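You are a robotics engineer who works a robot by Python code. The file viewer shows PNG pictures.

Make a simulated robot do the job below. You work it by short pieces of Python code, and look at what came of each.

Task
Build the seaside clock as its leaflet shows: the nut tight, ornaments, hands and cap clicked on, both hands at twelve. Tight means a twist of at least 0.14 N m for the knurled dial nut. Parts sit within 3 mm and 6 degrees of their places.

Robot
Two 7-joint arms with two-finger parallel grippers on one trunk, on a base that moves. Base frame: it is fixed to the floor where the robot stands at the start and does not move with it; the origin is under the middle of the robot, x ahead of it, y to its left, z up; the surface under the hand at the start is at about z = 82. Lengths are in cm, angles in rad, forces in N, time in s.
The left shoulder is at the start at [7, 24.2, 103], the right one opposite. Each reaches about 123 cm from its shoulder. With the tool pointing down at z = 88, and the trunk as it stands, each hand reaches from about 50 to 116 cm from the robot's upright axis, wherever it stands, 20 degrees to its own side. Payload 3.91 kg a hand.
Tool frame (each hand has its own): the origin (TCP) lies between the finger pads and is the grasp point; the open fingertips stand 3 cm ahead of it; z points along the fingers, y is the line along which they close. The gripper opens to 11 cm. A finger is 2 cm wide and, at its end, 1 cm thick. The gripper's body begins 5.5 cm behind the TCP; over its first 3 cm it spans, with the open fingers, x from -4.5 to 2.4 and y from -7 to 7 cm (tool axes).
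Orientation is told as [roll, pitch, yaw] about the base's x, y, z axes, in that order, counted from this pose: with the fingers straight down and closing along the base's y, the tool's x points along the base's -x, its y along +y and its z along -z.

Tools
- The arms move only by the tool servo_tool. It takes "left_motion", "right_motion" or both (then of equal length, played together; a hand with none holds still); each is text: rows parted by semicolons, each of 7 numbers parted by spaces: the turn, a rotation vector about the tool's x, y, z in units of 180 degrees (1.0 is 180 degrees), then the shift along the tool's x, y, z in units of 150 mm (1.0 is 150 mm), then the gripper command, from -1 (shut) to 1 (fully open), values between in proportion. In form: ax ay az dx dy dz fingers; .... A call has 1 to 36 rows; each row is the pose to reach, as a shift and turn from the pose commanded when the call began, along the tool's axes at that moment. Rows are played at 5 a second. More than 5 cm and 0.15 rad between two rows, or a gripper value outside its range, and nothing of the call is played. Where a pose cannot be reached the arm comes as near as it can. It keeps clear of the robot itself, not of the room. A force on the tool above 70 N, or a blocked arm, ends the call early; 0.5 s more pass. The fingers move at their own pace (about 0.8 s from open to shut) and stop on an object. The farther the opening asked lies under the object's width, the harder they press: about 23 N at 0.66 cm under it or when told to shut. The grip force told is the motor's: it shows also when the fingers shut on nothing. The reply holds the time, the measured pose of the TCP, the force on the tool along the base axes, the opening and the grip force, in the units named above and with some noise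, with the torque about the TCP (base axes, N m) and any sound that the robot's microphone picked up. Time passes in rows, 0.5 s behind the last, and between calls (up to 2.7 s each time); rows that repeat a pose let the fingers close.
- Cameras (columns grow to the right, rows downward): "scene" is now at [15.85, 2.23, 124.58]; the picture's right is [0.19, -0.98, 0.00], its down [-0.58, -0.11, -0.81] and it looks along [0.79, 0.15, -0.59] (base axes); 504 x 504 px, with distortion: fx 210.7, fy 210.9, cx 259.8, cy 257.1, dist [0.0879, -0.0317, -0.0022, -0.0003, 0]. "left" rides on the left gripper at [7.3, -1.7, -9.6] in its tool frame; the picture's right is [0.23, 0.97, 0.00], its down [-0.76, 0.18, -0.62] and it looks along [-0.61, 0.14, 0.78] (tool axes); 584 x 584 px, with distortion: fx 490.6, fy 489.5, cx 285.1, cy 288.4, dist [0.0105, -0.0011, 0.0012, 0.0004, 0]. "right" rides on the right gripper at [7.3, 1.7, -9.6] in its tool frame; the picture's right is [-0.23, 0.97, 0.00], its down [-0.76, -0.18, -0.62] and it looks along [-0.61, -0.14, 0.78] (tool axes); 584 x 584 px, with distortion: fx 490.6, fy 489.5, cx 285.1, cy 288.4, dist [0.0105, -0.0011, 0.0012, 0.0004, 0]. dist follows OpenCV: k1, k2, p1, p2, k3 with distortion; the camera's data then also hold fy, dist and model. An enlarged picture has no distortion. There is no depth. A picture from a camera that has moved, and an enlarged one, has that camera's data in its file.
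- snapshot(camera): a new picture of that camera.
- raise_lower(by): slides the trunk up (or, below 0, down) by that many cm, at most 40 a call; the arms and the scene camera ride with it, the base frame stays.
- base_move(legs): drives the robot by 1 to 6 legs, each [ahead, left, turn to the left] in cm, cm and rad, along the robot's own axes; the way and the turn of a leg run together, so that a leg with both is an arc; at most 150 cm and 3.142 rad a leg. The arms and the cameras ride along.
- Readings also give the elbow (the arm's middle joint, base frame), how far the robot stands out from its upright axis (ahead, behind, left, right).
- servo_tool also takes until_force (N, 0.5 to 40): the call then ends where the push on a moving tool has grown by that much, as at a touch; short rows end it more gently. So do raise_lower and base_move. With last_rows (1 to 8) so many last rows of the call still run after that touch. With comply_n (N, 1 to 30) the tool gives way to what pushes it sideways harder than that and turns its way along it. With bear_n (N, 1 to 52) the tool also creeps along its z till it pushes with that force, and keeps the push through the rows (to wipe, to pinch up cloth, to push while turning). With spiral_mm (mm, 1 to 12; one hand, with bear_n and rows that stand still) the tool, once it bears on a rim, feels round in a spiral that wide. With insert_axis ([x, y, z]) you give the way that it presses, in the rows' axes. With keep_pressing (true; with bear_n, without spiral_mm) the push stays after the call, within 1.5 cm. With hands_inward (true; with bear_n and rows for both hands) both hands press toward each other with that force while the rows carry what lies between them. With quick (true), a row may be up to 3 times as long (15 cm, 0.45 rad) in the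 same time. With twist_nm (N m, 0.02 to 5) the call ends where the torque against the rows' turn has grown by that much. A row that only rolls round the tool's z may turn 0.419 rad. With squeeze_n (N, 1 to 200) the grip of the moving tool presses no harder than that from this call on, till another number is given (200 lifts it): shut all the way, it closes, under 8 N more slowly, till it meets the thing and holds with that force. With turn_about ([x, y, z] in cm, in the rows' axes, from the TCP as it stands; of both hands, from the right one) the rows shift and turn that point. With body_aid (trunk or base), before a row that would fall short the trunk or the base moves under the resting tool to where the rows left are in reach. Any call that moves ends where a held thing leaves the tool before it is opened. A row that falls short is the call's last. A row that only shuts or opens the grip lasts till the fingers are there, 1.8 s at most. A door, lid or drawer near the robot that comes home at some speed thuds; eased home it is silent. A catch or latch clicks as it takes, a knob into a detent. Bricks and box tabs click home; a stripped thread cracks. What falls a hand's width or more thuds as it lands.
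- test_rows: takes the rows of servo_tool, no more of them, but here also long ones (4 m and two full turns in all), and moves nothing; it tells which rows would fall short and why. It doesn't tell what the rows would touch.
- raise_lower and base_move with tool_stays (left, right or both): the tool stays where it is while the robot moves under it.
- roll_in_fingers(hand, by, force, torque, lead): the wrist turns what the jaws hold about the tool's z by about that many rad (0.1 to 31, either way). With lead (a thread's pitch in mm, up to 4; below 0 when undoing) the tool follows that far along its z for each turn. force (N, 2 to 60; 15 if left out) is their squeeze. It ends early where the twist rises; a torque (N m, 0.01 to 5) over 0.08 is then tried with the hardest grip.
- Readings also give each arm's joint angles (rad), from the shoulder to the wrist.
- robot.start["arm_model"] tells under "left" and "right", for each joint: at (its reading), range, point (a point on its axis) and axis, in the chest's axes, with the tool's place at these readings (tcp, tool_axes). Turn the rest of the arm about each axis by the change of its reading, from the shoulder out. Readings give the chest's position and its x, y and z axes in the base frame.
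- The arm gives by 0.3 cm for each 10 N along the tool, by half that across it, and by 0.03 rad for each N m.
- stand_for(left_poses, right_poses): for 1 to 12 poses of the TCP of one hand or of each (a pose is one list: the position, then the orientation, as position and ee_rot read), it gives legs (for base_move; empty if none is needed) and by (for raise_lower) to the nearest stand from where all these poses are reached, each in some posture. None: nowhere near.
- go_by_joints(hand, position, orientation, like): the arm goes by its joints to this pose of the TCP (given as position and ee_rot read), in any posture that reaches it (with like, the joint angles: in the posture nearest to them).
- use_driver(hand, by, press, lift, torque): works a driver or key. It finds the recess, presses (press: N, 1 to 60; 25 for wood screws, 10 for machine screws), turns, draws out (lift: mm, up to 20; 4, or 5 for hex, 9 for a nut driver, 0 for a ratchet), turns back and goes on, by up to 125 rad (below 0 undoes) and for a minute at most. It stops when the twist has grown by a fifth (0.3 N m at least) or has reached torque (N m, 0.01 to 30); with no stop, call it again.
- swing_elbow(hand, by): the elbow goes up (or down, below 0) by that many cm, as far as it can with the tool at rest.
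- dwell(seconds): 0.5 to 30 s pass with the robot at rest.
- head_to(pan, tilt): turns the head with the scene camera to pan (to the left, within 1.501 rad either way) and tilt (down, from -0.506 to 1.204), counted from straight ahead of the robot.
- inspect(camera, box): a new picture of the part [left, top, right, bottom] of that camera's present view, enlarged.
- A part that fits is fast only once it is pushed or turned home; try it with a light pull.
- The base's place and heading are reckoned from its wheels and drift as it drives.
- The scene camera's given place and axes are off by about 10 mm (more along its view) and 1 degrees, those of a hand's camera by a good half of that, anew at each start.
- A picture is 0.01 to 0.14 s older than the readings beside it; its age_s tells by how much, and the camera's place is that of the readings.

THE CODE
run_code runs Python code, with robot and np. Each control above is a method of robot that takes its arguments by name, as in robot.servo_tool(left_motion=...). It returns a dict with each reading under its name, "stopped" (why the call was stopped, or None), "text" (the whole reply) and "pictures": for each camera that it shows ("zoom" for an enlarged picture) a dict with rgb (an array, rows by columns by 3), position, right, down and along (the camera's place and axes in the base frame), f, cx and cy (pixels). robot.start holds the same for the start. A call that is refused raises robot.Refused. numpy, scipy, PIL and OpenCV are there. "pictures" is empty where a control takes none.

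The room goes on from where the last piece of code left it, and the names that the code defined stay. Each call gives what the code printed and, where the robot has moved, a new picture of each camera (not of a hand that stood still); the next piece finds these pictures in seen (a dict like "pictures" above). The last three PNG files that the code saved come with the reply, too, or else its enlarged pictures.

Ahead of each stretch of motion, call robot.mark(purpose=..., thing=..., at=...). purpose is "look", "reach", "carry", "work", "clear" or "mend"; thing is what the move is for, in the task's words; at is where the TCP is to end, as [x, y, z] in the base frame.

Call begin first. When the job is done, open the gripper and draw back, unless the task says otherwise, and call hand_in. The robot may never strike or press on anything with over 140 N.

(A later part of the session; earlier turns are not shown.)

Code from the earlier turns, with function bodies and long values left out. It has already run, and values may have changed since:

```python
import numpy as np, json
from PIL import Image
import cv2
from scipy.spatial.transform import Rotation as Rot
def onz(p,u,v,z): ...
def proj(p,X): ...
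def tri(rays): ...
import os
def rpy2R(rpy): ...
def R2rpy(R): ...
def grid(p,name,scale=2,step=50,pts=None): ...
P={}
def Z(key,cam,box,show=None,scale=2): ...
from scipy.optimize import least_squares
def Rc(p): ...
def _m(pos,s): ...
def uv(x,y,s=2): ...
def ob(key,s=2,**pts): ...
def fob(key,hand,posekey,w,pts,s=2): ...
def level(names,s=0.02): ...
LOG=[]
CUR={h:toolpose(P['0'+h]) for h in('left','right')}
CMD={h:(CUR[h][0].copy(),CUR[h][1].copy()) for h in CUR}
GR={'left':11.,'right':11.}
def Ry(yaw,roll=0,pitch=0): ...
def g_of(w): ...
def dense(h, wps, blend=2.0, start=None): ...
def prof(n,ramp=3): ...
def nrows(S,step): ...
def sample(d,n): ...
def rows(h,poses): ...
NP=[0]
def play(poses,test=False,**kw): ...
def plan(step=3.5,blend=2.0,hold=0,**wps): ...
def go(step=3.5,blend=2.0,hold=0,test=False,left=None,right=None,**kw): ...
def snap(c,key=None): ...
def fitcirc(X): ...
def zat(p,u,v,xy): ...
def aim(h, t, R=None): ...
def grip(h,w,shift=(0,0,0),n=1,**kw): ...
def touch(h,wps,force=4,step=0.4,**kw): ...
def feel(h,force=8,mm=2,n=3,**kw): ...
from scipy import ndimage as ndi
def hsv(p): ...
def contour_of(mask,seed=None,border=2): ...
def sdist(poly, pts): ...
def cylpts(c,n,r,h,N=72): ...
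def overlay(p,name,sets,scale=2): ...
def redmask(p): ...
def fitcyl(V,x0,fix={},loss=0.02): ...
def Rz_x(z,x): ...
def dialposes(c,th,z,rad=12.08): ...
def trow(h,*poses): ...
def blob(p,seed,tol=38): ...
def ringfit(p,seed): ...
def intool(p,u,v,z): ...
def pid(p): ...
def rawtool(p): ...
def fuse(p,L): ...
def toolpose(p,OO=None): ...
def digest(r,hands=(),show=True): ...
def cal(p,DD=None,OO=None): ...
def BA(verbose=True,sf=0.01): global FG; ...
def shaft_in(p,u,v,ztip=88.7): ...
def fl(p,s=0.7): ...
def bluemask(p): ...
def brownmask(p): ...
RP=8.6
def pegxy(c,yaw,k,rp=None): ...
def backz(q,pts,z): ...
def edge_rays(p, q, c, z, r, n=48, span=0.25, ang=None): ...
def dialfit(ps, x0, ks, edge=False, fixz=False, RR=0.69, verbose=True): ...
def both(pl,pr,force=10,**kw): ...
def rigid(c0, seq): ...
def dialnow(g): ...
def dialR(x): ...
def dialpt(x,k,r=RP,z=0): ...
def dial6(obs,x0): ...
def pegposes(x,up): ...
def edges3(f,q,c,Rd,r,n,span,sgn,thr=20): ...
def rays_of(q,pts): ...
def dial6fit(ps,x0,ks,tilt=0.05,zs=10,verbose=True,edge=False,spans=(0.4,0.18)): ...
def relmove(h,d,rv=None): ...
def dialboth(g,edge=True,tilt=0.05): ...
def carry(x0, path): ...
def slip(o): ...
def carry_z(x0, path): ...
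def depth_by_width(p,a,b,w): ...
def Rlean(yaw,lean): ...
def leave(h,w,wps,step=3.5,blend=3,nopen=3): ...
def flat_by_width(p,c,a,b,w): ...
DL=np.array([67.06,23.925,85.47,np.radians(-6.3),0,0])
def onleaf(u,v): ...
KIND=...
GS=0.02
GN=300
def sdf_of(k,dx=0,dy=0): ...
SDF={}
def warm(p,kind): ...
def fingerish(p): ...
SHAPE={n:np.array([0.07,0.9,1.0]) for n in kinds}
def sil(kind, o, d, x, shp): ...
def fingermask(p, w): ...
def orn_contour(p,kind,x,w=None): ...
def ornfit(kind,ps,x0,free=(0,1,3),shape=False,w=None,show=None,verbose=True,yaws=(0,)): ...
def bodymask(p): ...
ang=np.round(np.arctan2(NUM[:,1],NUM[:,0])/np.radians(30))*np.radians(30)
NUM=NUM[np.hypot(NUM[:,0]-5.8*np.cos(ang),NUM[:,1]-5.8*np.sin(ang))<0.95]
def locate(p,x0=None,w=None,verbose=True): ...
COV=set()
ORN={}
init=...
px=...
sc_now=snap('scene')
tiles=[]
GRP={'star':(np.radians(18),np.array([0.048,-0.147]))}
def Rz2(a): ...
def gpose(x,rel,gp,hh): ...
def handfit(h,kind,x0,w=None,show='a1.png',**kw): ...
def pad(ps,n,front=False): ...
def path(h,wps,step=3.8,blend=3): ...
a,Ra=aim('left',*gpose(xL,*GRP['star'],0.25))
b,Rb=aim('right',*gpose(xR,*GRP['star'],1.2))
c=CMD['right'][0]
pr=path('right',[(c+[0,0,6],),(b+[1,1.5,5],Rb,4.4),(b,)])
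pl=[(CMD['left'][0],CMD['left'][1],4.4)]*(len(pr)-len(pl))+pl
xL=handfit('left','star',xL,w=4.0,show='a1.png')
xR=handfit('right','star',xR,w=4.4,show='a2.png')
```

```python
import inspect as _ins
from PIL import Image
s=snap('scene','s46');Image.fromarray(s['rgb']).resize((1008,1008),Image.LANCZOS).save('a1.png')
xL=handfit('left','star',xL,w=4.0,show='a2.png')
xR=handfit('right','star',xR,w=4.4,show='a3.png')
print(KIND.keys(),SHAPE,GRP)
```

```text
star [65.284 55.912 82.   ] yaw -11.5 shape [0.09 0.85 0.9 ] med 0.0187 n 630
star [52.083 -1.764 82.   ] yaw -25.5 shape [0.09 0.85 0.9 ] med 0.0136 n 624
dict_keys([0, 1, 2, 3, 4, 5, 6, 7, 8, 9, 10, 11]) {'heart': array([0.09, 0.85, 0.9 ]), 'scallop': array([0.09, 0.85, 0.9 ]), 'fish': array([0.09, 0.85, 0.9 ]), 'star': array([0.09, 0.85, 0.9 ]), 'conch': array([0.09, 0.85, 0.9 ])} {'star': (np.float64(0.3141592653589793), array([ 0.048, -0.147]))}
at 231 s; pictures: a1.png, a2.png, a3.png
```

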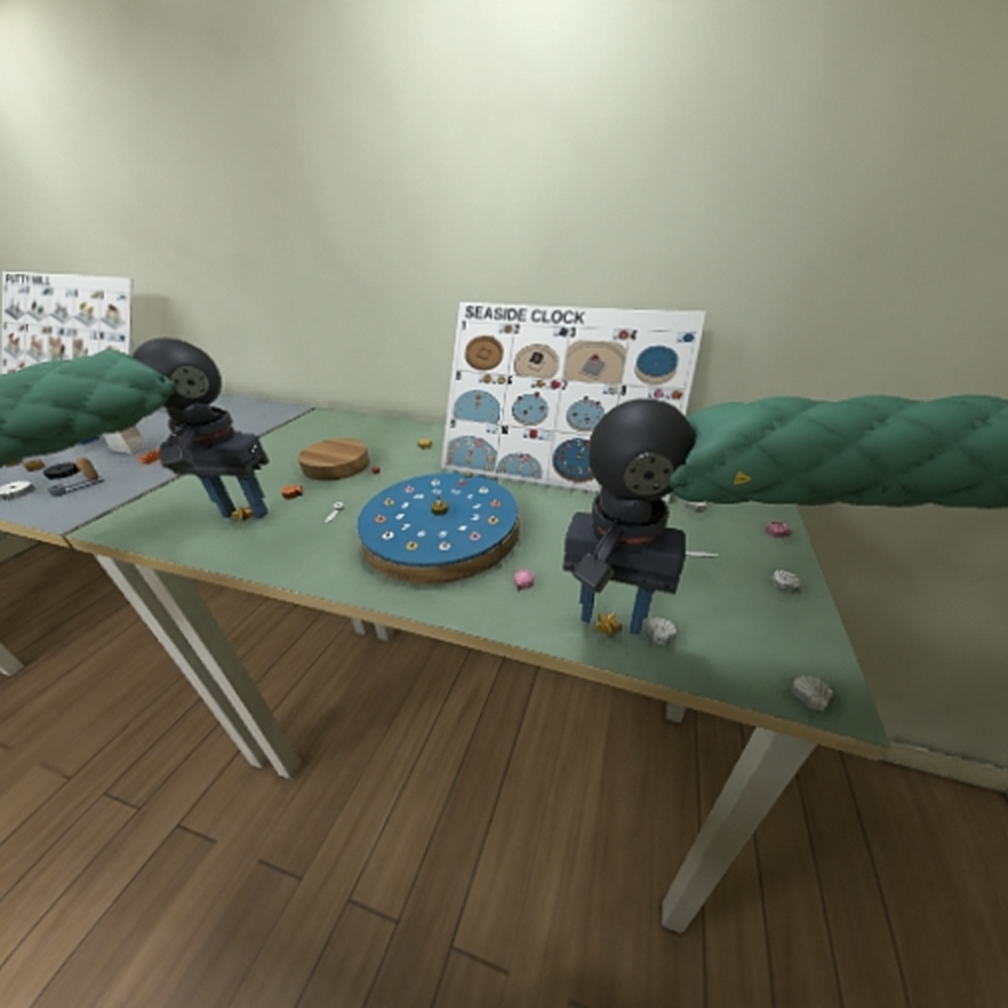

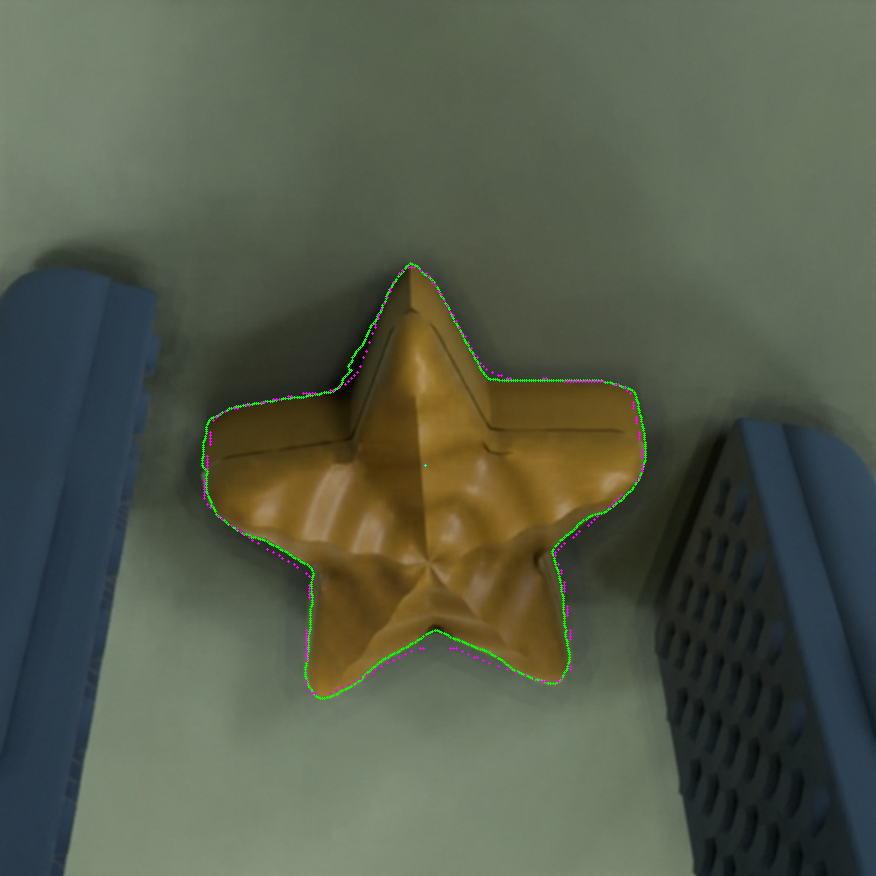

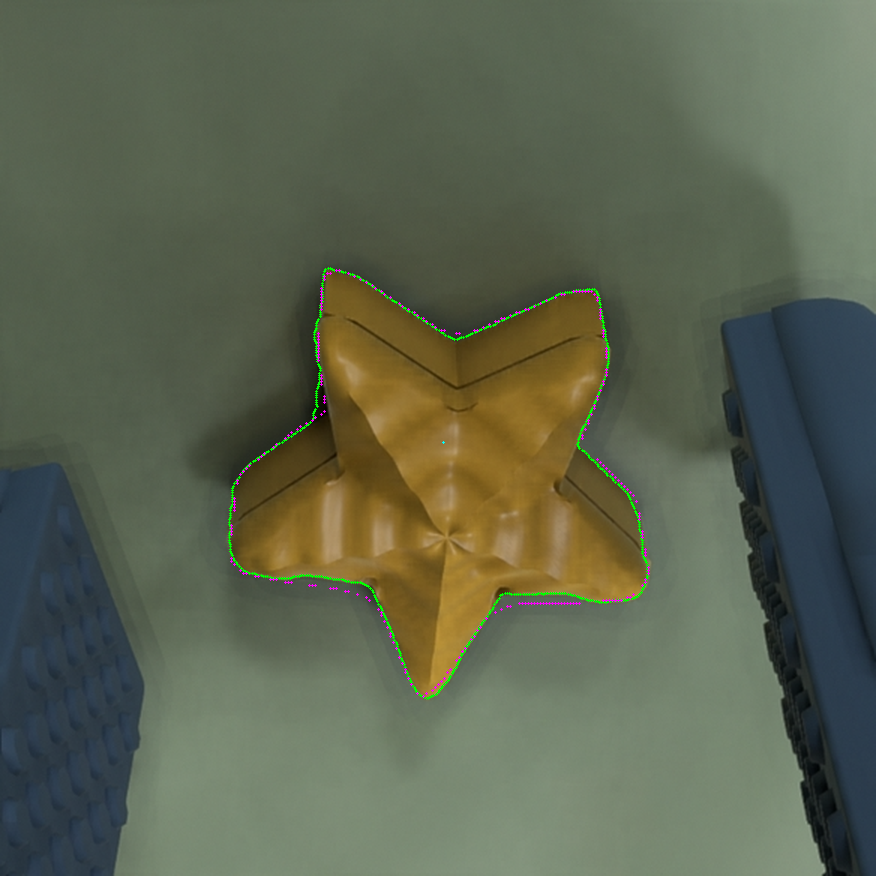

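```python
tL,RL=gpose(xL,*GRP['star'],0.25);tR,RR=gpose(xR,*GRP['star'],0.25)
print(tL,R2rpy(RL),tR,R2rpy(RR))
aL=aim('left',tL,RL);aR=aim('right',tR,RR)
print(aL[0]-CMD['left'][0],aR[0]-CMD['right'][0])
robot.mark(purpose='reach',thing='stars',at=[float(v) for v in tL])
pl=[(aL[0],CMD['left'][1],4.0)]*2+[(aL[0],CMD['left'][1],w) for w in (3.6,0)]+[(aL[0],CMD['left'][1],0)]*2
pr=path('right',[(aR[0],CMD['right'][1],4.0)],step=0.6)
print(len(pr))
pr=pad(pr,3)+[(aR[0],CMD['right'][1],0)]*3
r=play({'left':pl[:len(pr)] if len(pl)>=len(pr) else pad(pl,len(pr)),'right':pr},squeeze_n=200)
xL=handfit('left','star',xL,w=r['left_grip_width'],show='a2.png')
xR=handfit('right','star',xR,w=r['right_grip_width'],show='a3.png')
for h,x in(('left',xL),('right',xR)):
    t,R=CUR[h];print(h,R.T@(x[:3]-t),np.degrees(x[3]-R2rpy(R)[2]))
```

```text
[65.302 55.758 85.25 ] [0.    0.    0.113] [52.063 -1.918 85.25 ] [ 0.    0.   -0.13]
[ 0.045 -0.098  0.106] [ 0.103  0.037 -0.819]
2
#47 t=233.4 stopped=None
   left tcp [65.173 55.733 85.363] [ 0.002 -0.001  0.113] | cmd [65.021 55.431 85.19 ] F [-0.8, 0.1, 0.3] T [0.02, 0.01, 0.02] w 2.83 gf 23.4 
      q [1.466, 1.408, -1.401, 1.932, 1.569, -1.634, 0.635]
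   right tcp [52.111 -1.813 85.236] [-0.001 -0.001 -0.135] | cmd [52.032 -1.875 85.381] F [-0.1, 0.5, -0.1] T [0.01, -0.01, 0.02] w 2.85 gf 22.5 
      q [1.634, 0.609, -1.58, 2.299, -1.524, 1.555, -1.318]
star [65.303 55.896 82.   ] yaw -9.9 shape [0.09 0.85 0.9 ] med 0.0127 n 417
star [52.121 -1.657 82.   ] yaw -25.2 shape [0.09 0.85 0.9 ] med 0.0123 n 435
left [-0.146  0.143  3.363] -16.33686119968423
right [0.014 0.158 3.236] -17.45290120052283
at 233 s; pictures: scene, right, left, a2.png, a3.png
```

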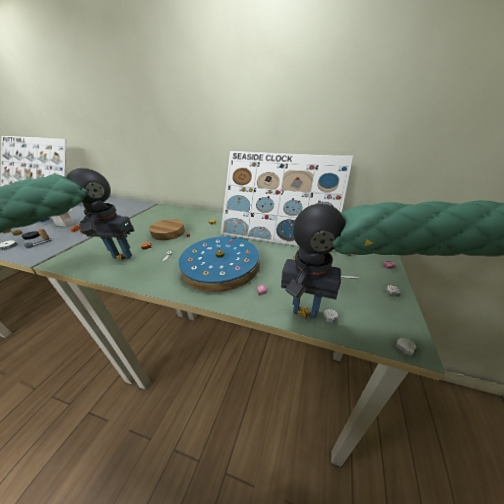

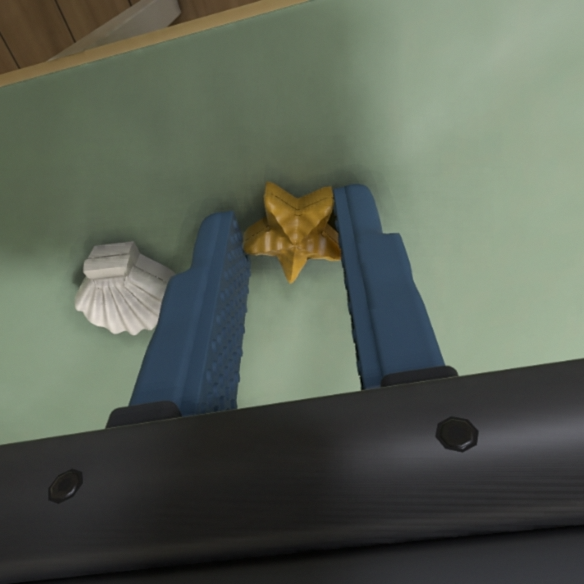

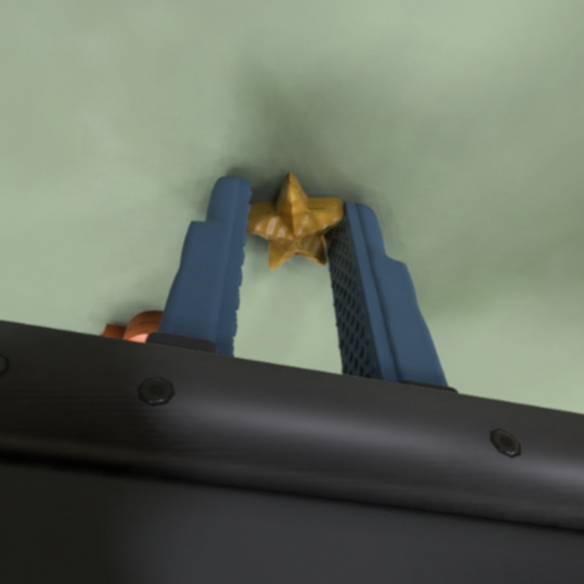

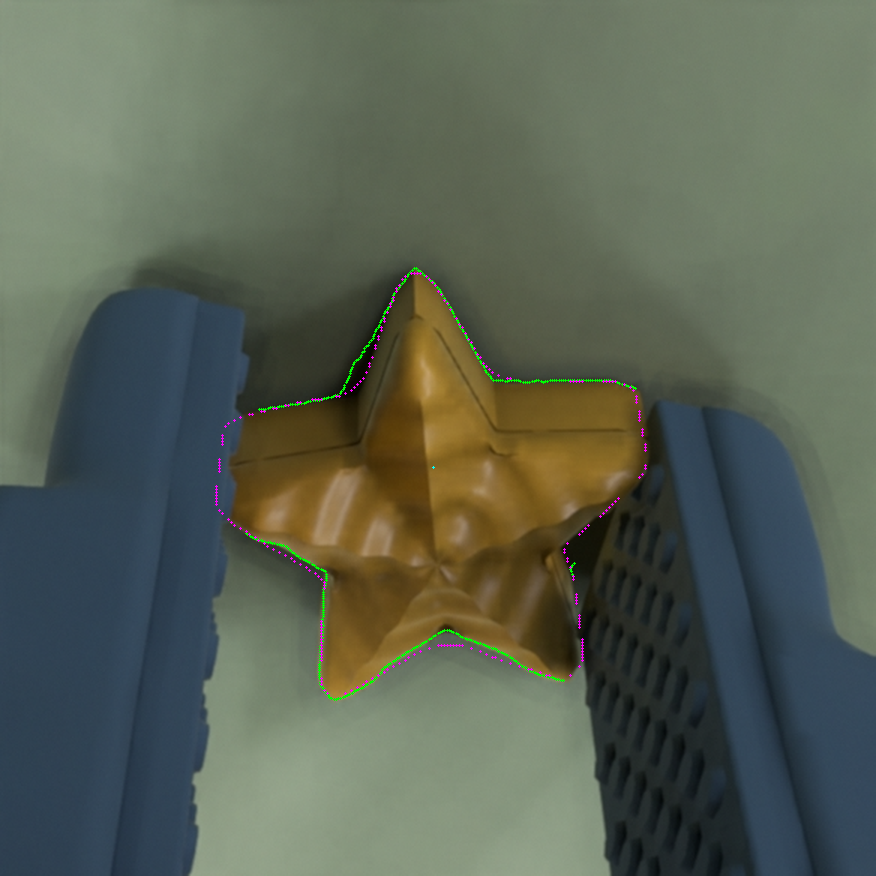

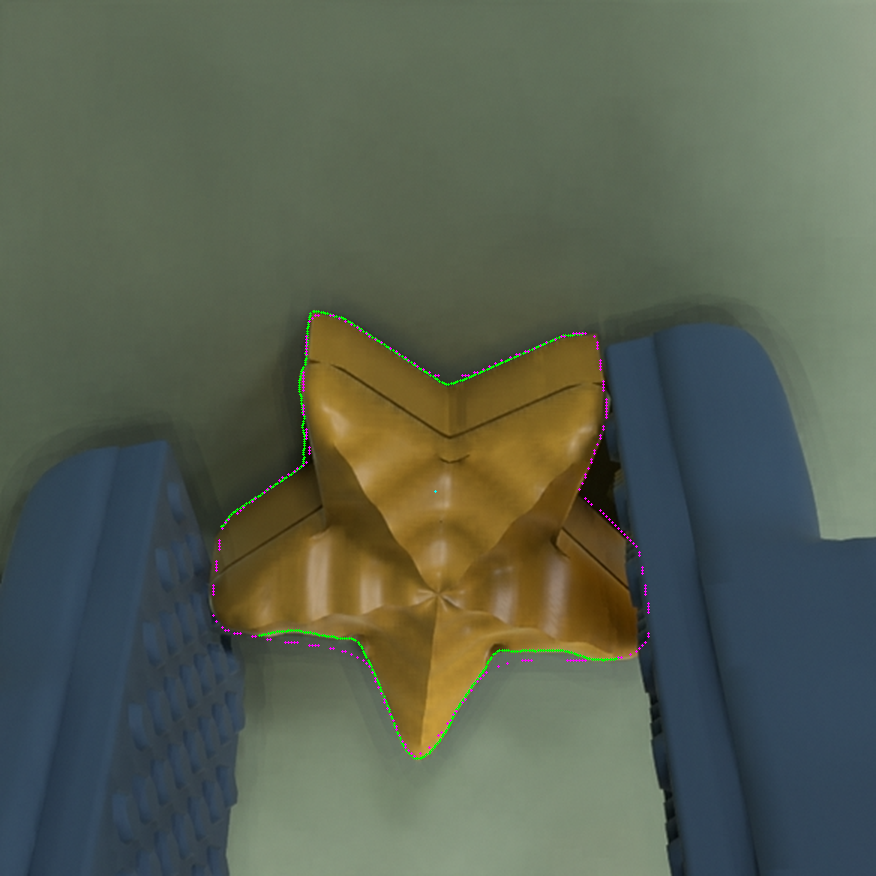

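```python
HELD={}
def Rz3(a): return Rot.from_rotvec([0,0,a]).as_matrix()
def hold(h,kind,x):
    t,R=CUR[h];HELD[h]=dict(kind=kind,p=R.T@(x[:3]-t),Ro=R.T@Rz3(x[3]));print(h,'holds',kind,HELD[h]['p'],np.degrees(x[3]-R2rpy(R)[2]).round(1))
def placepose(h,D_,k,hh):
    R=dialR(D_)@HELD[h]['Ro'].T;return dialpt(D_,k,z=hh)-R@HELD[h]['p'],R
def heldx(h):
    t,R=CUR[h];Ro=R@HELD[h]['Ro'];return np.r_[t+R@HELD[h]['p'],np.arctan2(Ro[1,0],Ro[0,0])]
hold('left','star',xL);hold('right','star',xR)
W={}
for h,k in(('left',9),('right',3)):
    t,R=placepose(h,DL,k,1.3);print(h,t,R2rpy(R))
    a,Ra=aim(h,t,R);c=CMD[h][0]
    W[h]=[(np.r_[c[:2],a[2]+1.0],None,0),(a+[0,0,1.0],Ra,0),(a,Ra,0)]
print(DL,dialpt(DL,9),dialpt(DL,3))
go(test=True,step=3.0,blend=3,**W)
robot.mark(purpose='carry',thing='stars',at=[float(v) for v in placepose('left',DL,9,1.3)[0]])
r=go(step=3.0,blend=3,**W)
for h in W:
    D_=locate(P['%d%s'%(NP[0],h)],w=2.85)
    print(h,'err',placepose(h,D_,9 if h=='left' else 3,1.3)[0]-CUR[h][0])
```

```text
left holds star [-0.146  0.143  3.363] -16.3
right holds star [0.014 0.158 3.236] -17.5
left [67.883 32.302 90.133] [ 0.002 -0.001  0.175]
right [66.157 15.226 90.006] [-0.001 -0.001  0.195]
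[67.06  23.925 85.47  -0.11   0.     0.   ] [68.004 32.473 85.47 ] [66.116 15.377 85.47 ]
every row is in reach
#48 t=236.4 stopped=None
   left tcp [67.882 31.999 89.973] [-0.001  0.003  0.176] | cmd [67.732 32.    89.96 ] F [-0.5, 0.7, 0.1] T [0.0, 0.0, -0.02] w 2.83 gf 23.0 
      q [1.538, 1.079, -1.381, 2.04, 1.623, -1.721, 1.141]
   right tcp [66.231 15.42  90.049] [-0.001 -0.001  0.194] | cmd [66.078 15.165 90.151] F [-0.3, -0.8, -1.3] T [0.01, 0.01, 0.0] w 2.85 gf 23.0 
      q [1.67, 0.264, -1.538, 1.801, -1.475, 1.604, -1.794]
dial [67.006 23.782 85.532] yaw -6.29 tilt [-0.001 -0.002] med 0.0035 num 244 [(8, 48), (9, 27), (11, 48), (None, 36)]
left err [-0.062  0.165  0.215]
dial [67.117 23.984 85.456] yaw -6.29 tilt [-0.    -0.003] med 0.0044 num 230 [(2, 48), (3, 20), (4, 48), (None, 29)]
right err [-0.029 -0.133 -0.056]
at 236 s; pictures: scene, right, left
```

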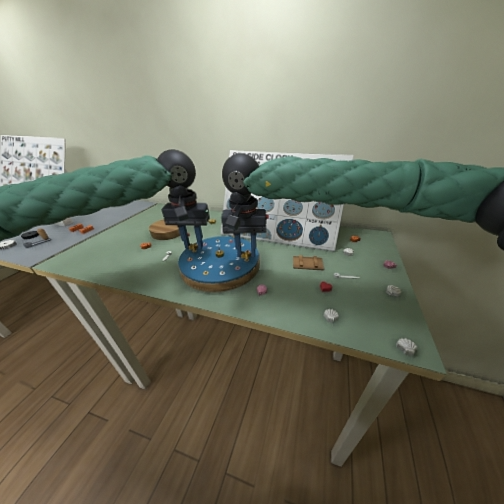

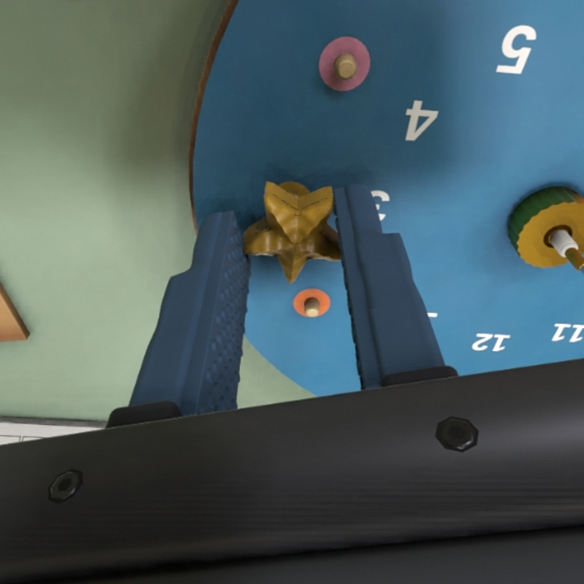

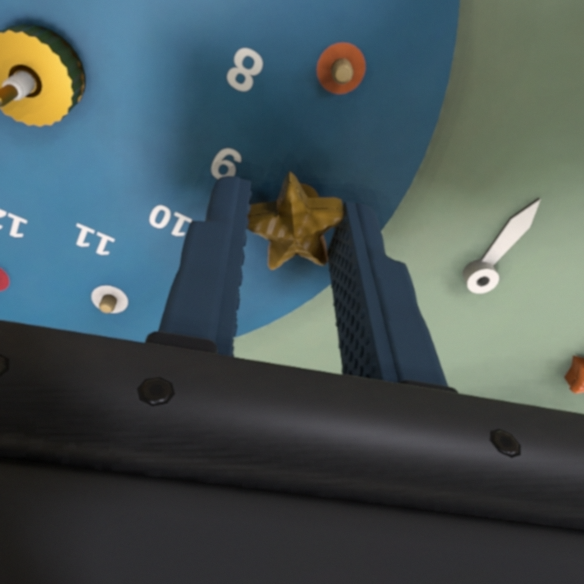

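```python
DH={}
def look(h,k,hh,w=None,verbose=False):
    p=P['%d%s'%(NP[0],h)];D_=locate(p,w=LOG[-1][h+'_grip_width'] if w is None else w,verbose=verbose);DH[h]=D_
    t,R=placepose(h,D_,k,hh);e=t-CUR[h][0];er=np.degrees(Rot.from_matrix(R@CUR[h][1].T).as_rotvec())
    print(h,'peg',k,'lateral err',e[:2].round(3),'base above dial',round(hh-e[2],3),'rot err',er.round(2),'dial',D_[:3],np.degrees(D_[3]).round(2))
    return e,R
W={}
for h,k in(('left',9),('right',3)):
    e,R=look(h,k,0.8);W[h]=[(CMD[h][0]+e*[.9,.9,1],None,0)]
robot.mark(purpose='carry',thing='stars',at=[float(v) for v in placepose('left',DL,9,0.8)[0]])
r=go(step=0.6,**W)
for h,k in(('left',9),('right',3)): look(h,k,0.8)
```

```text
left peg 9 lateral err [-0.061  0.165] base above dial 1.085 rot err [ 0.14 -0.3  -0.01] dial [67.006 23.782 85.532] -6.29
right peg 3 lateral err [-0.027 -0.133] base above dial 1.356 rot err [-0.02 -0.15  0.04] dial [67.117 23.984 85.456] -6.29
#49 t=237.0 stopped=None
   left tcp [67.883 32.292 89.543] [0.001 0.003 0.176] | cmd [67.677 32.148 89.675] F [-1.2, 0.1, -0.1] T [0.01, 0.01, 0.0] w 2.83 gf 23.0 
      q [1.534, 1.082, -1.382, 2.042, 1.618, -1.716, 1.136]
   right tcp [66.041 15.206 89.519] [-0.001 -0.     0.195] | cmd [66.054 15.045 89.595] F [-0.8, 0.2, 0.6] T [0.04, 0.02, -0.03] w 2.85 gf 23.0 
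      q [1.663, 0.265, -1.541, 1.805, -1.48, 1.6, -1.792]
left peg 9 lateral err [-0.065 -0.019] base above dial 0.776 rot err [ 0.11 -0.28 -0.  ] dial [67.011 23.896 85.401] -6.23
right peg 3 lateral err [ 0.047 -0.068] base above dial 0.782 rot err [-0.03 -0.22  0.06] dial [66.994 23.834 85.496] -6.23
at 237 s; pictures: scene, right, left
```

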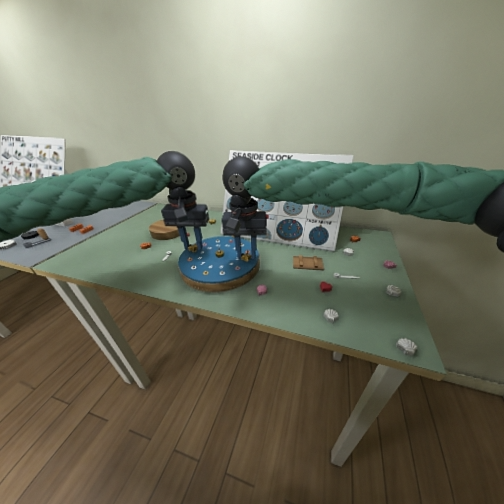

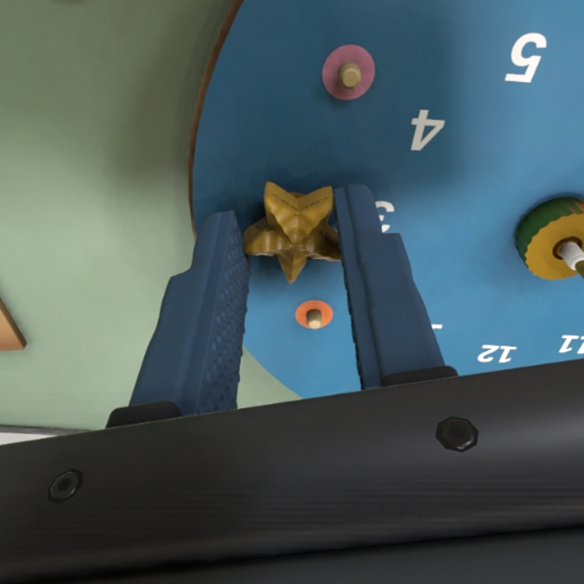

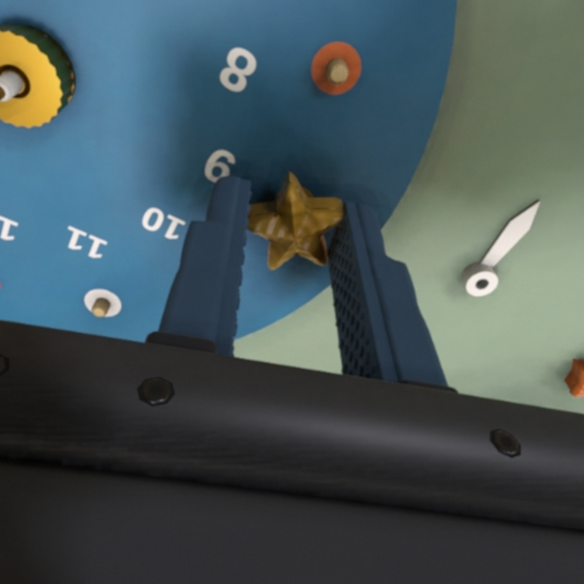

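```python
h='left';e,R=look(h,9,0.6);c=CMD[h][0]
robot.mark(purpose='work',thing='star on peg 9',at=[float(v) for v in placepose(h,DL,9,0)[0]])
r=touch(h,[(c+e,None,0),(c+e+[0,0,-0.8],None,0)],force=4,step=0.2)
look(h,9,0);print(r['text'])
```

```text
left peg 9 lateral err [-0.065 -0.019] base above dial 0.776 rot err [ 0.11 -0.28 -0.  ] dial [67.011 23.896 85.401] -6.23
#50 t=238.7 stopped=None
    heard: snap
   left tcp [67.853 32.19  88.879] [0.001 0.002 0.176] | cmd [67.612 32.128 88.699] F [-1.4, 1.4, 3.5] T [0.08, -0.03, 0.04] w 2.83 gf 23.1 
      q [1.524, 1.082, -1.386, 2.044, 1.607, -1.709, 1.138]
left peg 9 lateral err [0.009 0.006] base above dial 0.034 rot err [-0.01 -0.16  0.04] dial [67.048 23.816 85.489] -6.24
time_s: 238.7
left_position: [67.93, 32.29, 88.85]
left_ee_rot: [0.0, 0.0, 0.177]
left_ft_force: [-1.4, 1.4, 3.5]
left_ft_torque: [0.08, -0.03, 0.04]
left_grip_width: 2.83
left_gripper_force: 23.1
left_joint angles: [1.524, 1.082, -1.386, 2.044, 1.607, -1.709, 1.138]
left_elbow: [35.46, 70.35, 101.56]
right_position: [66.05, 15.13, 89.55]
right_ee_rot: [-0.001, 0.0, 0.194]
right_ft_force: [0.0, 0.2, -0.2]
right_ft_torque: [0.03, 0.02, 0.0]
right_grip_width: 2.85
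right_gripper_force: 23.1
right_joint angles: [1.663, 0.265, -1.541, 1.805, -1.48, 1.6, -1.792]
right_elbow: [59.81, -34.9, 107.27]
left joints allow a turn about the tool's z of: [4.014, -1.745]
trunk travel left (down, up): [-46.7, 47.3]
robot x, y, heading: [-0.12, 0.03, 0.002]
stands out: [73.9, 27.0, 79.4, 41.0]
chest position: [0.94, 0.36, 102.15]
chest axes: [[1.0, 0.0, -0.0094], [-0.0001, 1.0, -0.0034], [0.0094, 0.0034, 0.9999]]
head pan, tilt: [0.188, 0.623]
heard: snap
at 239 s; pictures: scene, left
```

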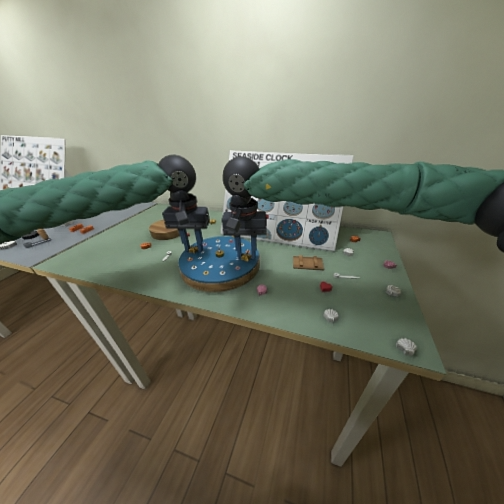

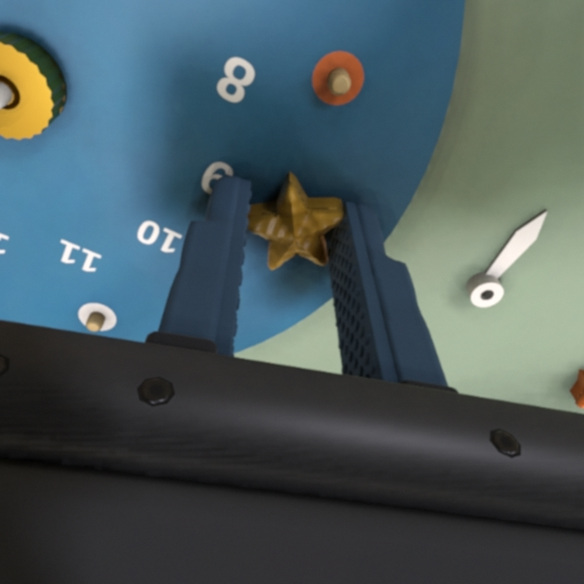

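```python
h='left';c,R=CMD[h]
robot.mark(purpose='work',thing='star on peg 9: press home and light pull',at=[float(v) for v in CUR[h][0]])
r=play({h:[(c+[0,0,-0.15],R,0)]*2+[(c+[0,0,0.2],R,0)]*4})
look(h,9,0);x=handfit(h,'star',heldx(h),w=2.83,show='a1.png');print(x-heldx(h))
```

```text
#51 t=240.0 stopped=None
   left tcp [67.899 32.179 88.915] [0.001 0.002 0.175] | cmd [67.612 32.128 88.899] F [-0.2, 0.5, -1.8] T [0.06, -0.04, -0.01] w 2.83 gf 22.9 
      q [1.524, 1.082, -1.384, 2.044, 1.607, -1.71, 1.138]
left peg 9 lateral err [ 0.024 -0.004] base above dial 0.025 rot err [ 0.1  -0.1   0.03] dial [67.104 23.801 85.518] -6.25
star [68.021 32.366 85.551] yaw -6.4 shape [0.09 0.85 0.9 ] med 0.0179 n 453
[ 0.01   0.017  0.    -0.001]
at 240 s; pictures: scene, a1.png
```

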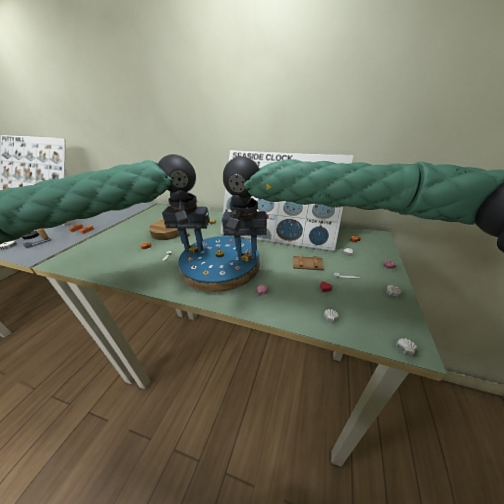

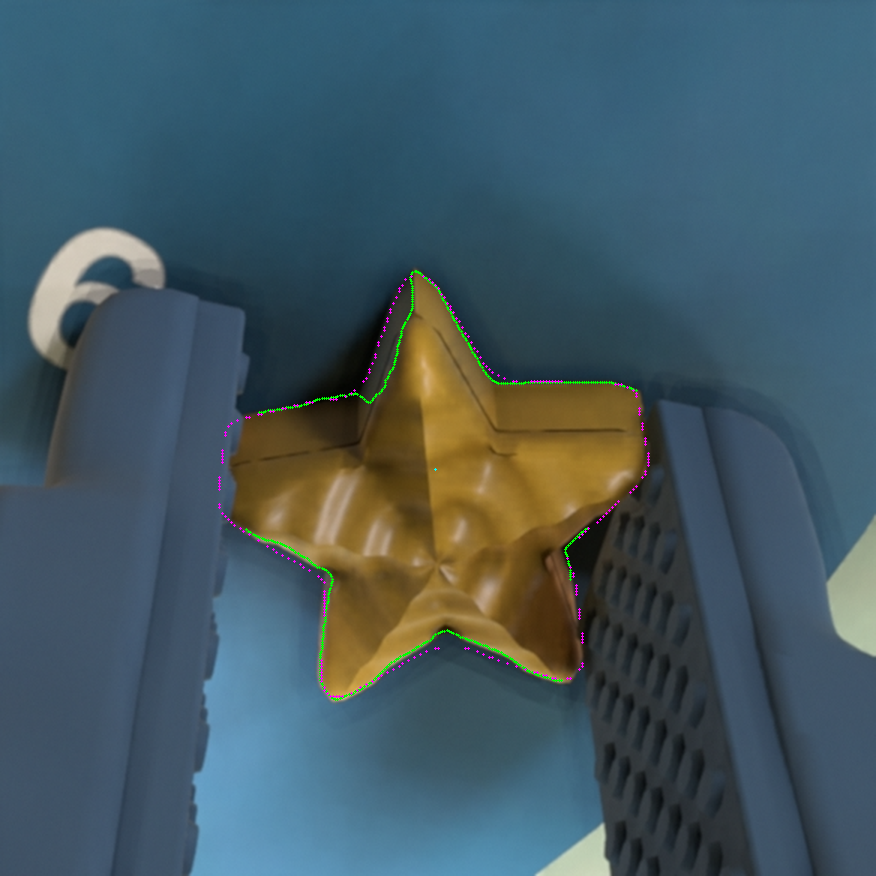

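```python
def press(h,k,name,force=8,over=0.32):
    e,R=look(h,k,0.6);c=CMD[h][0];w=GR[h]
    if e[2]>0: e[2]=0
    e0=look(h,k,0.0)[0] if False else e+[0,0,0]
    t0=placepose(h,DH[h],k,0)[0];dz=t0[2]-CUR[h][0][2]
    robot.mark(purpose='work',thing=name,at=[float(v) for v in t0])
    r=touch(h,[(c+e,None,w),(c+[e[0],e[1],dz-over],None,w)],force=force,step=0.25)
    look(h,k,0);return r
def pull(h,k,name,F=2.2):
    c,R=CMD[h];fz=LOG[-1][h+'_ft_force'][2]
    robot.mark(purpose='work',thing=name+': light pull',at=[float(v) for v in CUR[h][0]])
    r=play({h:[(c+[0,0,0.036*(fz+F)],R,GR[h])]*3})
    look(h,k,0);return r
COV.add(9)
r=press('right',3,'star on peg 3')
if 'snap' in r['text']: r=pull('right',3,'star on peg 3')
```

```text
right peg 3 lateral err [ 0.109 -0.033] base above dial 0.753 rot err [ 0.11 -0.19  0.1 ] dial [67.048 23.839 85.521] -6.19
#52 t=241.7 stopped=stopped in row 6 (right hand): the force on the tool changed by as much as was asked; the 
   right tcp [66.046 15.024 89.431] [-0.001  0.     0.193] | cmd [66.163 15.012 88.522] F [-0.4, 0.6, 1.7] T [-0.02, 0.02, 0.01] w 2.85 gf 22.3 
      q [1.662, 0.271, -1.541, 1.81, -1.482, 1.6, -1.792]
right peg 3 lateral err [0.134 0.201] base above dial 0.625 rot err [-0.01 -0.2   0.07] dial [67.091 23.922 85.565] -6.3
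at 242 s; pictures: scene
```

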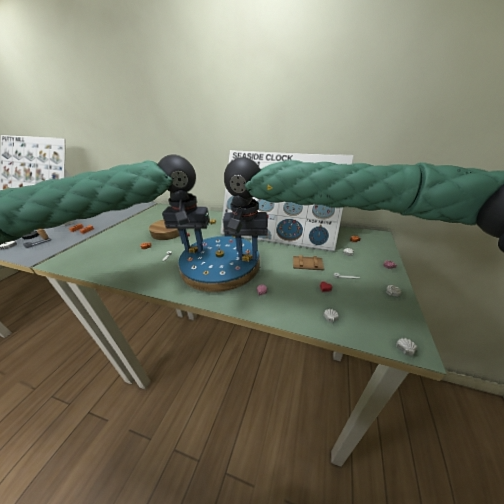

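```python
h='right';k=3
e,R=look(h,k,0.66);c=CMD[h][0];print(e)
t0=placepose(h,DH[h],k,0)[0];dz=t0[2]-CUR[h][0][2]
robot.mark(purpose='work',thing='star on peg 3',at=[float(v) for v in t0])
r=touch(h,[(c+[e[0],e[1],0.08],None,0),(c+[e[0],e[1],dz-0.2],None,0)],force=5,step=0.2)
look(h,k,0)
```

```text
right peg 3 lateral err [0.132 0.202] base above dial 0.625 rot err [-0.01 -0.2   0.07] dial [67.091 23.922 85.565] -6.3
[0.132 0.202 0.035]
#53 t=244.0 stopped=stopped in row 9 (right hand): the force on the tool changed by as much as was asked; the 
    heard: snap
   right tcp [66.122 15.182 88.711] [ 0.001 -0.001  0.194] | cmd [66.19  15.105 88.705] F [-0.9, 0.3, 1.2] T [0.02, -0.03, -0.01] w 2.85 gf 22.6 
      q [1.655, 0.267, -1.546, 1.805, -1.491, 1.593, -1.794]
right peg 3 lateral err [ 0.035 -0.006] base above dial 0.045 rot err [-0.08 -0.18  0.16] dial [67.05  23.878 85.433] -6.18
at 244 s; pictures: scene, right
```

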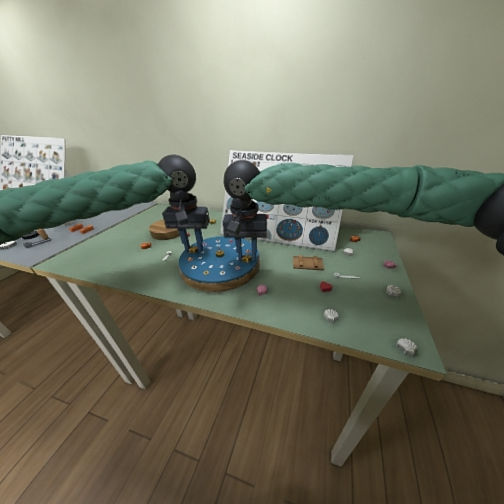

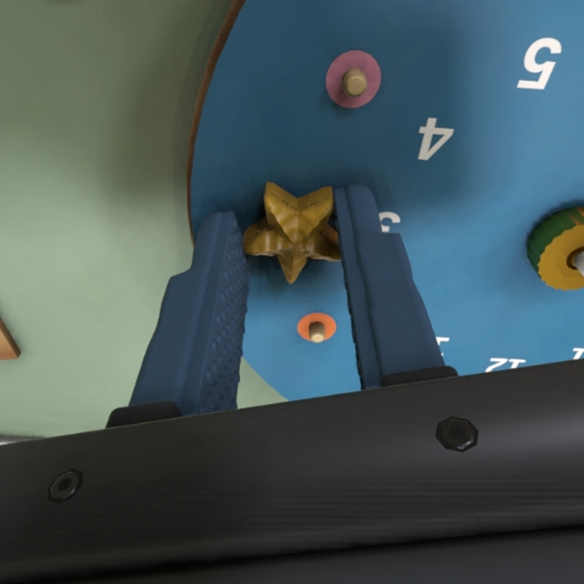

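```python
r=pull('right',3,'star on peg 3');COV.add(3)
from PIL import ImageDraw
OUT={}
for kind in SDF:
    m=(SDF[kind]+SHAPE[kind][0]<0).astype(np.uint8)
    c=max(cv2.findContours(m,cv2.RETR_EXTERNAL,cv2.CHAIN_APPROX_NONE)[0],key=len)[:,0,:]
    OUT[kind]=(c[:,::-1]-GN/2)*GS   # (up,left)
im=Image.new('RGB',(1500,640),'white');d=ImageDraw.Draw(im)
for i,kind in enumerate(OUT):
    o=OUT[kind];d.polygon([(150+300*i-70*b,150-70*a) for a,b in o],outline='black');d.text((20+300*i,5),kind,fill='black');d.ellipse([147+300*i,147,153+300*i,153],fill='red')
    th=np.arange(-90,91,1);ws=[]
    for a in np.radians(th):
        y=o@np.array([-np.sin(a),np.cos(a)]);ws.append(y.max()-y.min())
    ws=np.array(ws)
    d.line([(150+300*i+1.5*t_,620-(w_-2.2)*220) for t_,w_ in zip(th,ws)],fill='blue')
    for t_ in(-90,-45,0,45,90): d.line([(150+300*i+1.5*t_,320),(150+300*i+1.5*t_,630)],fill='gray')
    mins=[j for j in range(1,len(th)-1) if ws[j]<=ws[max(0,j-5):j+6].min()]
    for j in mins:
        a=np.radians(th[j]);y=o@np.array([-np.sin(a),np.cos(a)]);x=o@np.array([np.cos(a),np.sin(a)])
        print(kind,th[j],'w',ws[j].round(2),'mid',((y.max()+y.min())/2).round(2),'left contacts',x[y>y.max()-.025].min().round(2),x[y>y.max()-.025].max().round(2),'right',x[y<y.min()+.025].min().round(2),x[y<y.min()+.025].max().round(2))
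im.save('a1.png')
```

```text
#54 t=244.6 stopped=None
   right tcp [66.15  15.157 88.72 ] [0.001 0.    0.194] | cmd [66.134 15.061 88.933] F [-0.6, 0.7, -0.7] T [0.02, 0.0, 0.06] w 2.85 gf 23.0 
      q [1.655, 0.267, -1.546, 1.805, -1.489, 1.595, -1.796]
right peg 3 lateral err [ 0.036 -0.005] base above dial 0.048 rot err [-0.07 -0.17  0.19] dial [67.071 23.853 85.437] -6.14
heart -41 w 2.8 mid 0.34 left contacts -0.28 0.12 right -1.06 0.98
heart 0 w 3.16 mid 0.02 left contacts 0.38 0.64 right 0.34 0.82
heart 41 w 2.86 mid -0.35 left contacts -1.04 1.03 right -0.2 0.19
scallop -36 w 2.88 mid 0.1 left contacts -0.49 0.28 right -0.77 0.84
scallop 36 w 2.95 mid -0.11 left contacts -0.74 0.88 right -0.37 0.29
fish -79 w 2.53 mid 0.07 left contacts -0.4 -0.05 right -0.47 1.26
fish 1 w 3.06 mid 0.03 left contacts -0.27 0.13 right -0.87 0.85
star -54 w 2.84 mid -0.15 left contacts -0.92 0.96 right -0.06 0.03
star -18 w 2.85 mid 0.14 left contacts -0.08 0.02 right -0.91 0.94
star 18 w 2.89 mid -0.14 left contacts -0.88 0.88 right -0.03 0.08
star 54 w 2.88 mid 0.13 left contacts -0.04 0.08 right -0.89 0.9
conch -46 w 2.54 mid 0.14 left contacts -0.41 0.23 right -0.49 1.18
conch 50 w 2.65 mid 0.15 left contacts -0.04 0.31 right -1.17 0.52
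at 245 s; pictures: scene, a1.png
```

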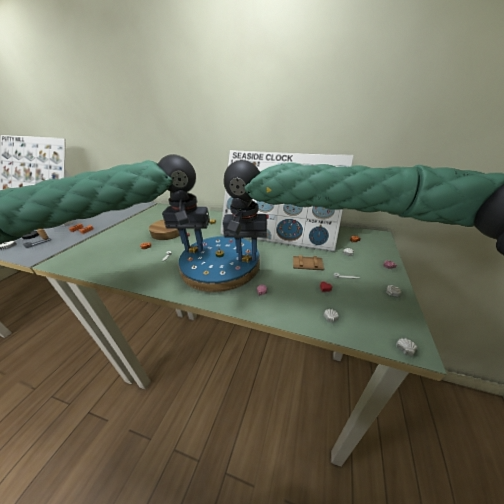

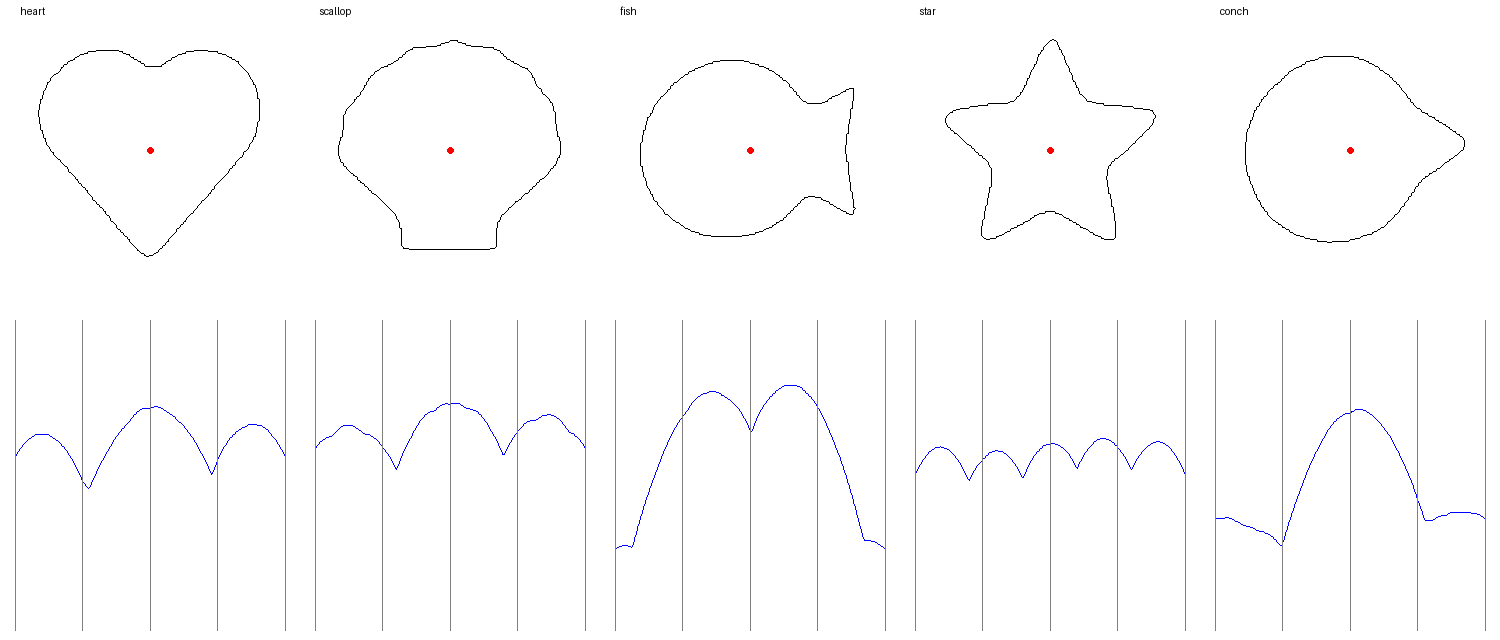

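```python
def gpt(rel,x,y): return (np.radians(rel),Rz2(np.radians(rel))@np.array([x,y]))
GRP.update({'star-':gpt(-18,0,0.145),'heart':gpt(41,0,-0.345),'sc+':gpt(36,0.05,-0.105),'sc-':gpt(-36,0.04,0.105),'fish':gpt(0,0,0.03)})
def box(x,y,z,s=1.0):
    g=np.meshgrid(*[np.linspace(a,b,max(2,int((b-a)/s)+1)) for a,b in(x,y,z)]);return np.stack([v.ravel() for v in g],1)
def gcloud(h,w):
    cy=-1.7 if h=='left' else 1.7
    cyl=np.array([[5*np.cos(a),5*np.sin(a),z] for a in np.linspace(0,6.28,16) for z in np.arange(-28,-11,2)])
    return np.r_[box((-1,1),(w/2,w/2+2),(-5.5,3)),box((-1,1),(-w/2-2,-w/2),(-5.5,3)),box((-2.4,2.4),(-6.5,6.5),(-12,-5.5)),box((-4.5,2.4),(-3.5,3.5),(-12,-5.5)),box((4,10),(cy-2.5,cy+2.5),(-12.5,-7.5)),cyl]
def leafd(X):
    f=-( (X[:,0]-(80.2+0.118*(X[:,1]+11.3)))-0.565*(X[:,2]-82))/np.sqrt(1+.565**2+.118**2)
    r_=(-11.3-0.12*(X[:,0]-80.2)-X[:,1])/1.007;l_=(X[:,1]-(30.2-0.12*(X[:,0]-85.1)))/1.007
    s=np.maximum(r_,l_);v=np.stack([f,s,X[:,2]-109.5],1)
    return np.where(v.max(1)>0,np.linalg.norm(np.clip(v,0,None),axis=1),v.max(1))
def clear(h,ps):
    out=[]
    for t,R,w in ps:
        X=t+gcloud(h,max(w,2.8))@R.T;out.append(min(leafd(X).min(),(101.3+0.115*(X[:,1]+21)-X[:,0]).min()))
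    return np.round(out,1)
def pregrasp(h,name,g,hh=1.1):
    kind,x=ORN[name];t,R=gpose(np.array(x,float),*GRP[g],hh);return aim(h,t,R)
print(ORN)
aL,RL=pregrasp('left','star2','star-');aR,RR=pregrasp('right','heart','heart')
cL=CMD['left'][0];cR=CMD['right'][0]
pl=leave('left',3.7,[(cL+[0,0,2.6],None,3.7),([82,41.5,91],RL,4.4),(aL+[-1.5,0.8,3.5],RL,4.4),(aL,RL,4.4)],step=3.5)
pr=leave('right',3.7,[(cR+[0,0,2.6],None,3.7),(np.r_[aR[:2]+[0.5,2],91],RR,4.4),(aR+[0,0,1.5],RR,4.4),(aR,RR,4.4)],step=3.5)
n=max(len(pl),len(pr));print(len(pl),len(pr),clear('left',pl),clear('right',pr),np.degrees(R2rpy(RL)),np.degrees(R2rpy(RR)))
play({'left':pad(pl,n),'right':pad(pr,n)},test=True)
```

```text
{'star2': ('star', array([94.685, 37.181, 82.   , -0.765])), 'star3': ('star', array([51.949, -1.759, 82.   , -0.448])), 'heart': ('heart', array([61.397, -7.033, 82.   , -0.506])), 'sc1': ('scallop', array([52.063, -7.646, 82.   , -0.145])), 'sc2': ('scallop', array([ 47.107, -21.15 ,  82.   ,   0.009])), 'sc3': ('scallop', array([ 63.17 , -23.581,  82.   ,  -1.004])), 'sc4': ('scallop', array([ 80.014, -15.585,  82.   ,   0.289])), 'conch1': ('conch', array([57.462,  9.365, 82.   , -1.907])), 'conch2': ('conch', array([ 74.818, -26.139,  82.   ,  -0.373])), 'fish1': ('fish', array([72.293, 52.504, 82.   ,  0.495])), 'fish2': ('fish', array([ 88.95 , -18.942,  82.   ,   0.414]))}
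21 14 [15.4 15.4 15.4 15.8 16.5 16.  15.2 14.4 13.6 12.9 12.3 11.8 11.6 11.4
 10.8  9.2  6.7  4.2  2.9  2.6  2.5] [14.9 14.9 14.9 15.3 16.1 16.4 16.6 16.8 16.9 17.1 17.2 16.5 15.8 15.4] [ -0.047  -0.467 -61.463] [-0.027 -0.015 12.075]
every row is in reach
at 245 s; pictures: scene
```

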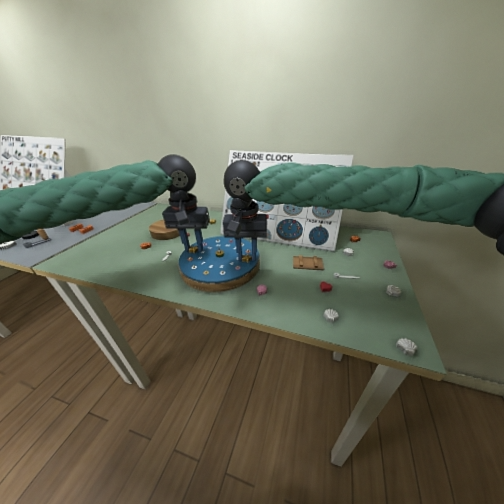

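```python
pl=pl[1:];pr=pr[1:];n=max(len(pl),len(pr))
robot.mark(purpose='reach',thing='third star and heart',at=[float(v) for v in aL])
r=play({'left':pad(pl,n),'right':pad(pr,n)})
xL=handfit('left','star',ORN['star2'][1],w=4.4,show='a2.png')
xR=handfit('right','heart',ORN['heart'][1],w=4.4,show='a3.png')
```

```text
#55 t=249.6 stopped=None
   left tcp [94.849 37.039 86.183] [ 0.002  0.003 -1.082] | cmd [94.502 37.239 86.123] F [-0.5, 0.6, 0.3] T [-0.02, 0.02, -0.01] w 4.37 gf 0.0 
      q [1.511, 0.752, -1.393, 1.286, 1.482, -1.682, -0.56]
   right tcp [61.32  -7.234 86.051] [ 0.002 -0.001  0.211] | cmd [61.452 -7.466 86.314] F [-0.7, 0.6, 0.7] T [0.01, 0.01, 0.01] w 4.32 gf 0.0 
      q [1.618, 0.707, -1.553, 2.157, -1.525, 1.587, -1.902]
star [94.494 37.011 82.   ] yaw -43.5 shape [0.09 0.85 0.9 ] med 0.0106 n 604
heart [61.518 -7.021 82.   ] yaw -29.2 shape [0.09 0.85 0.9 ] med 0.0124 n 582
at 250 s; pictures: scene, right, left, a2.png, a3.png
```

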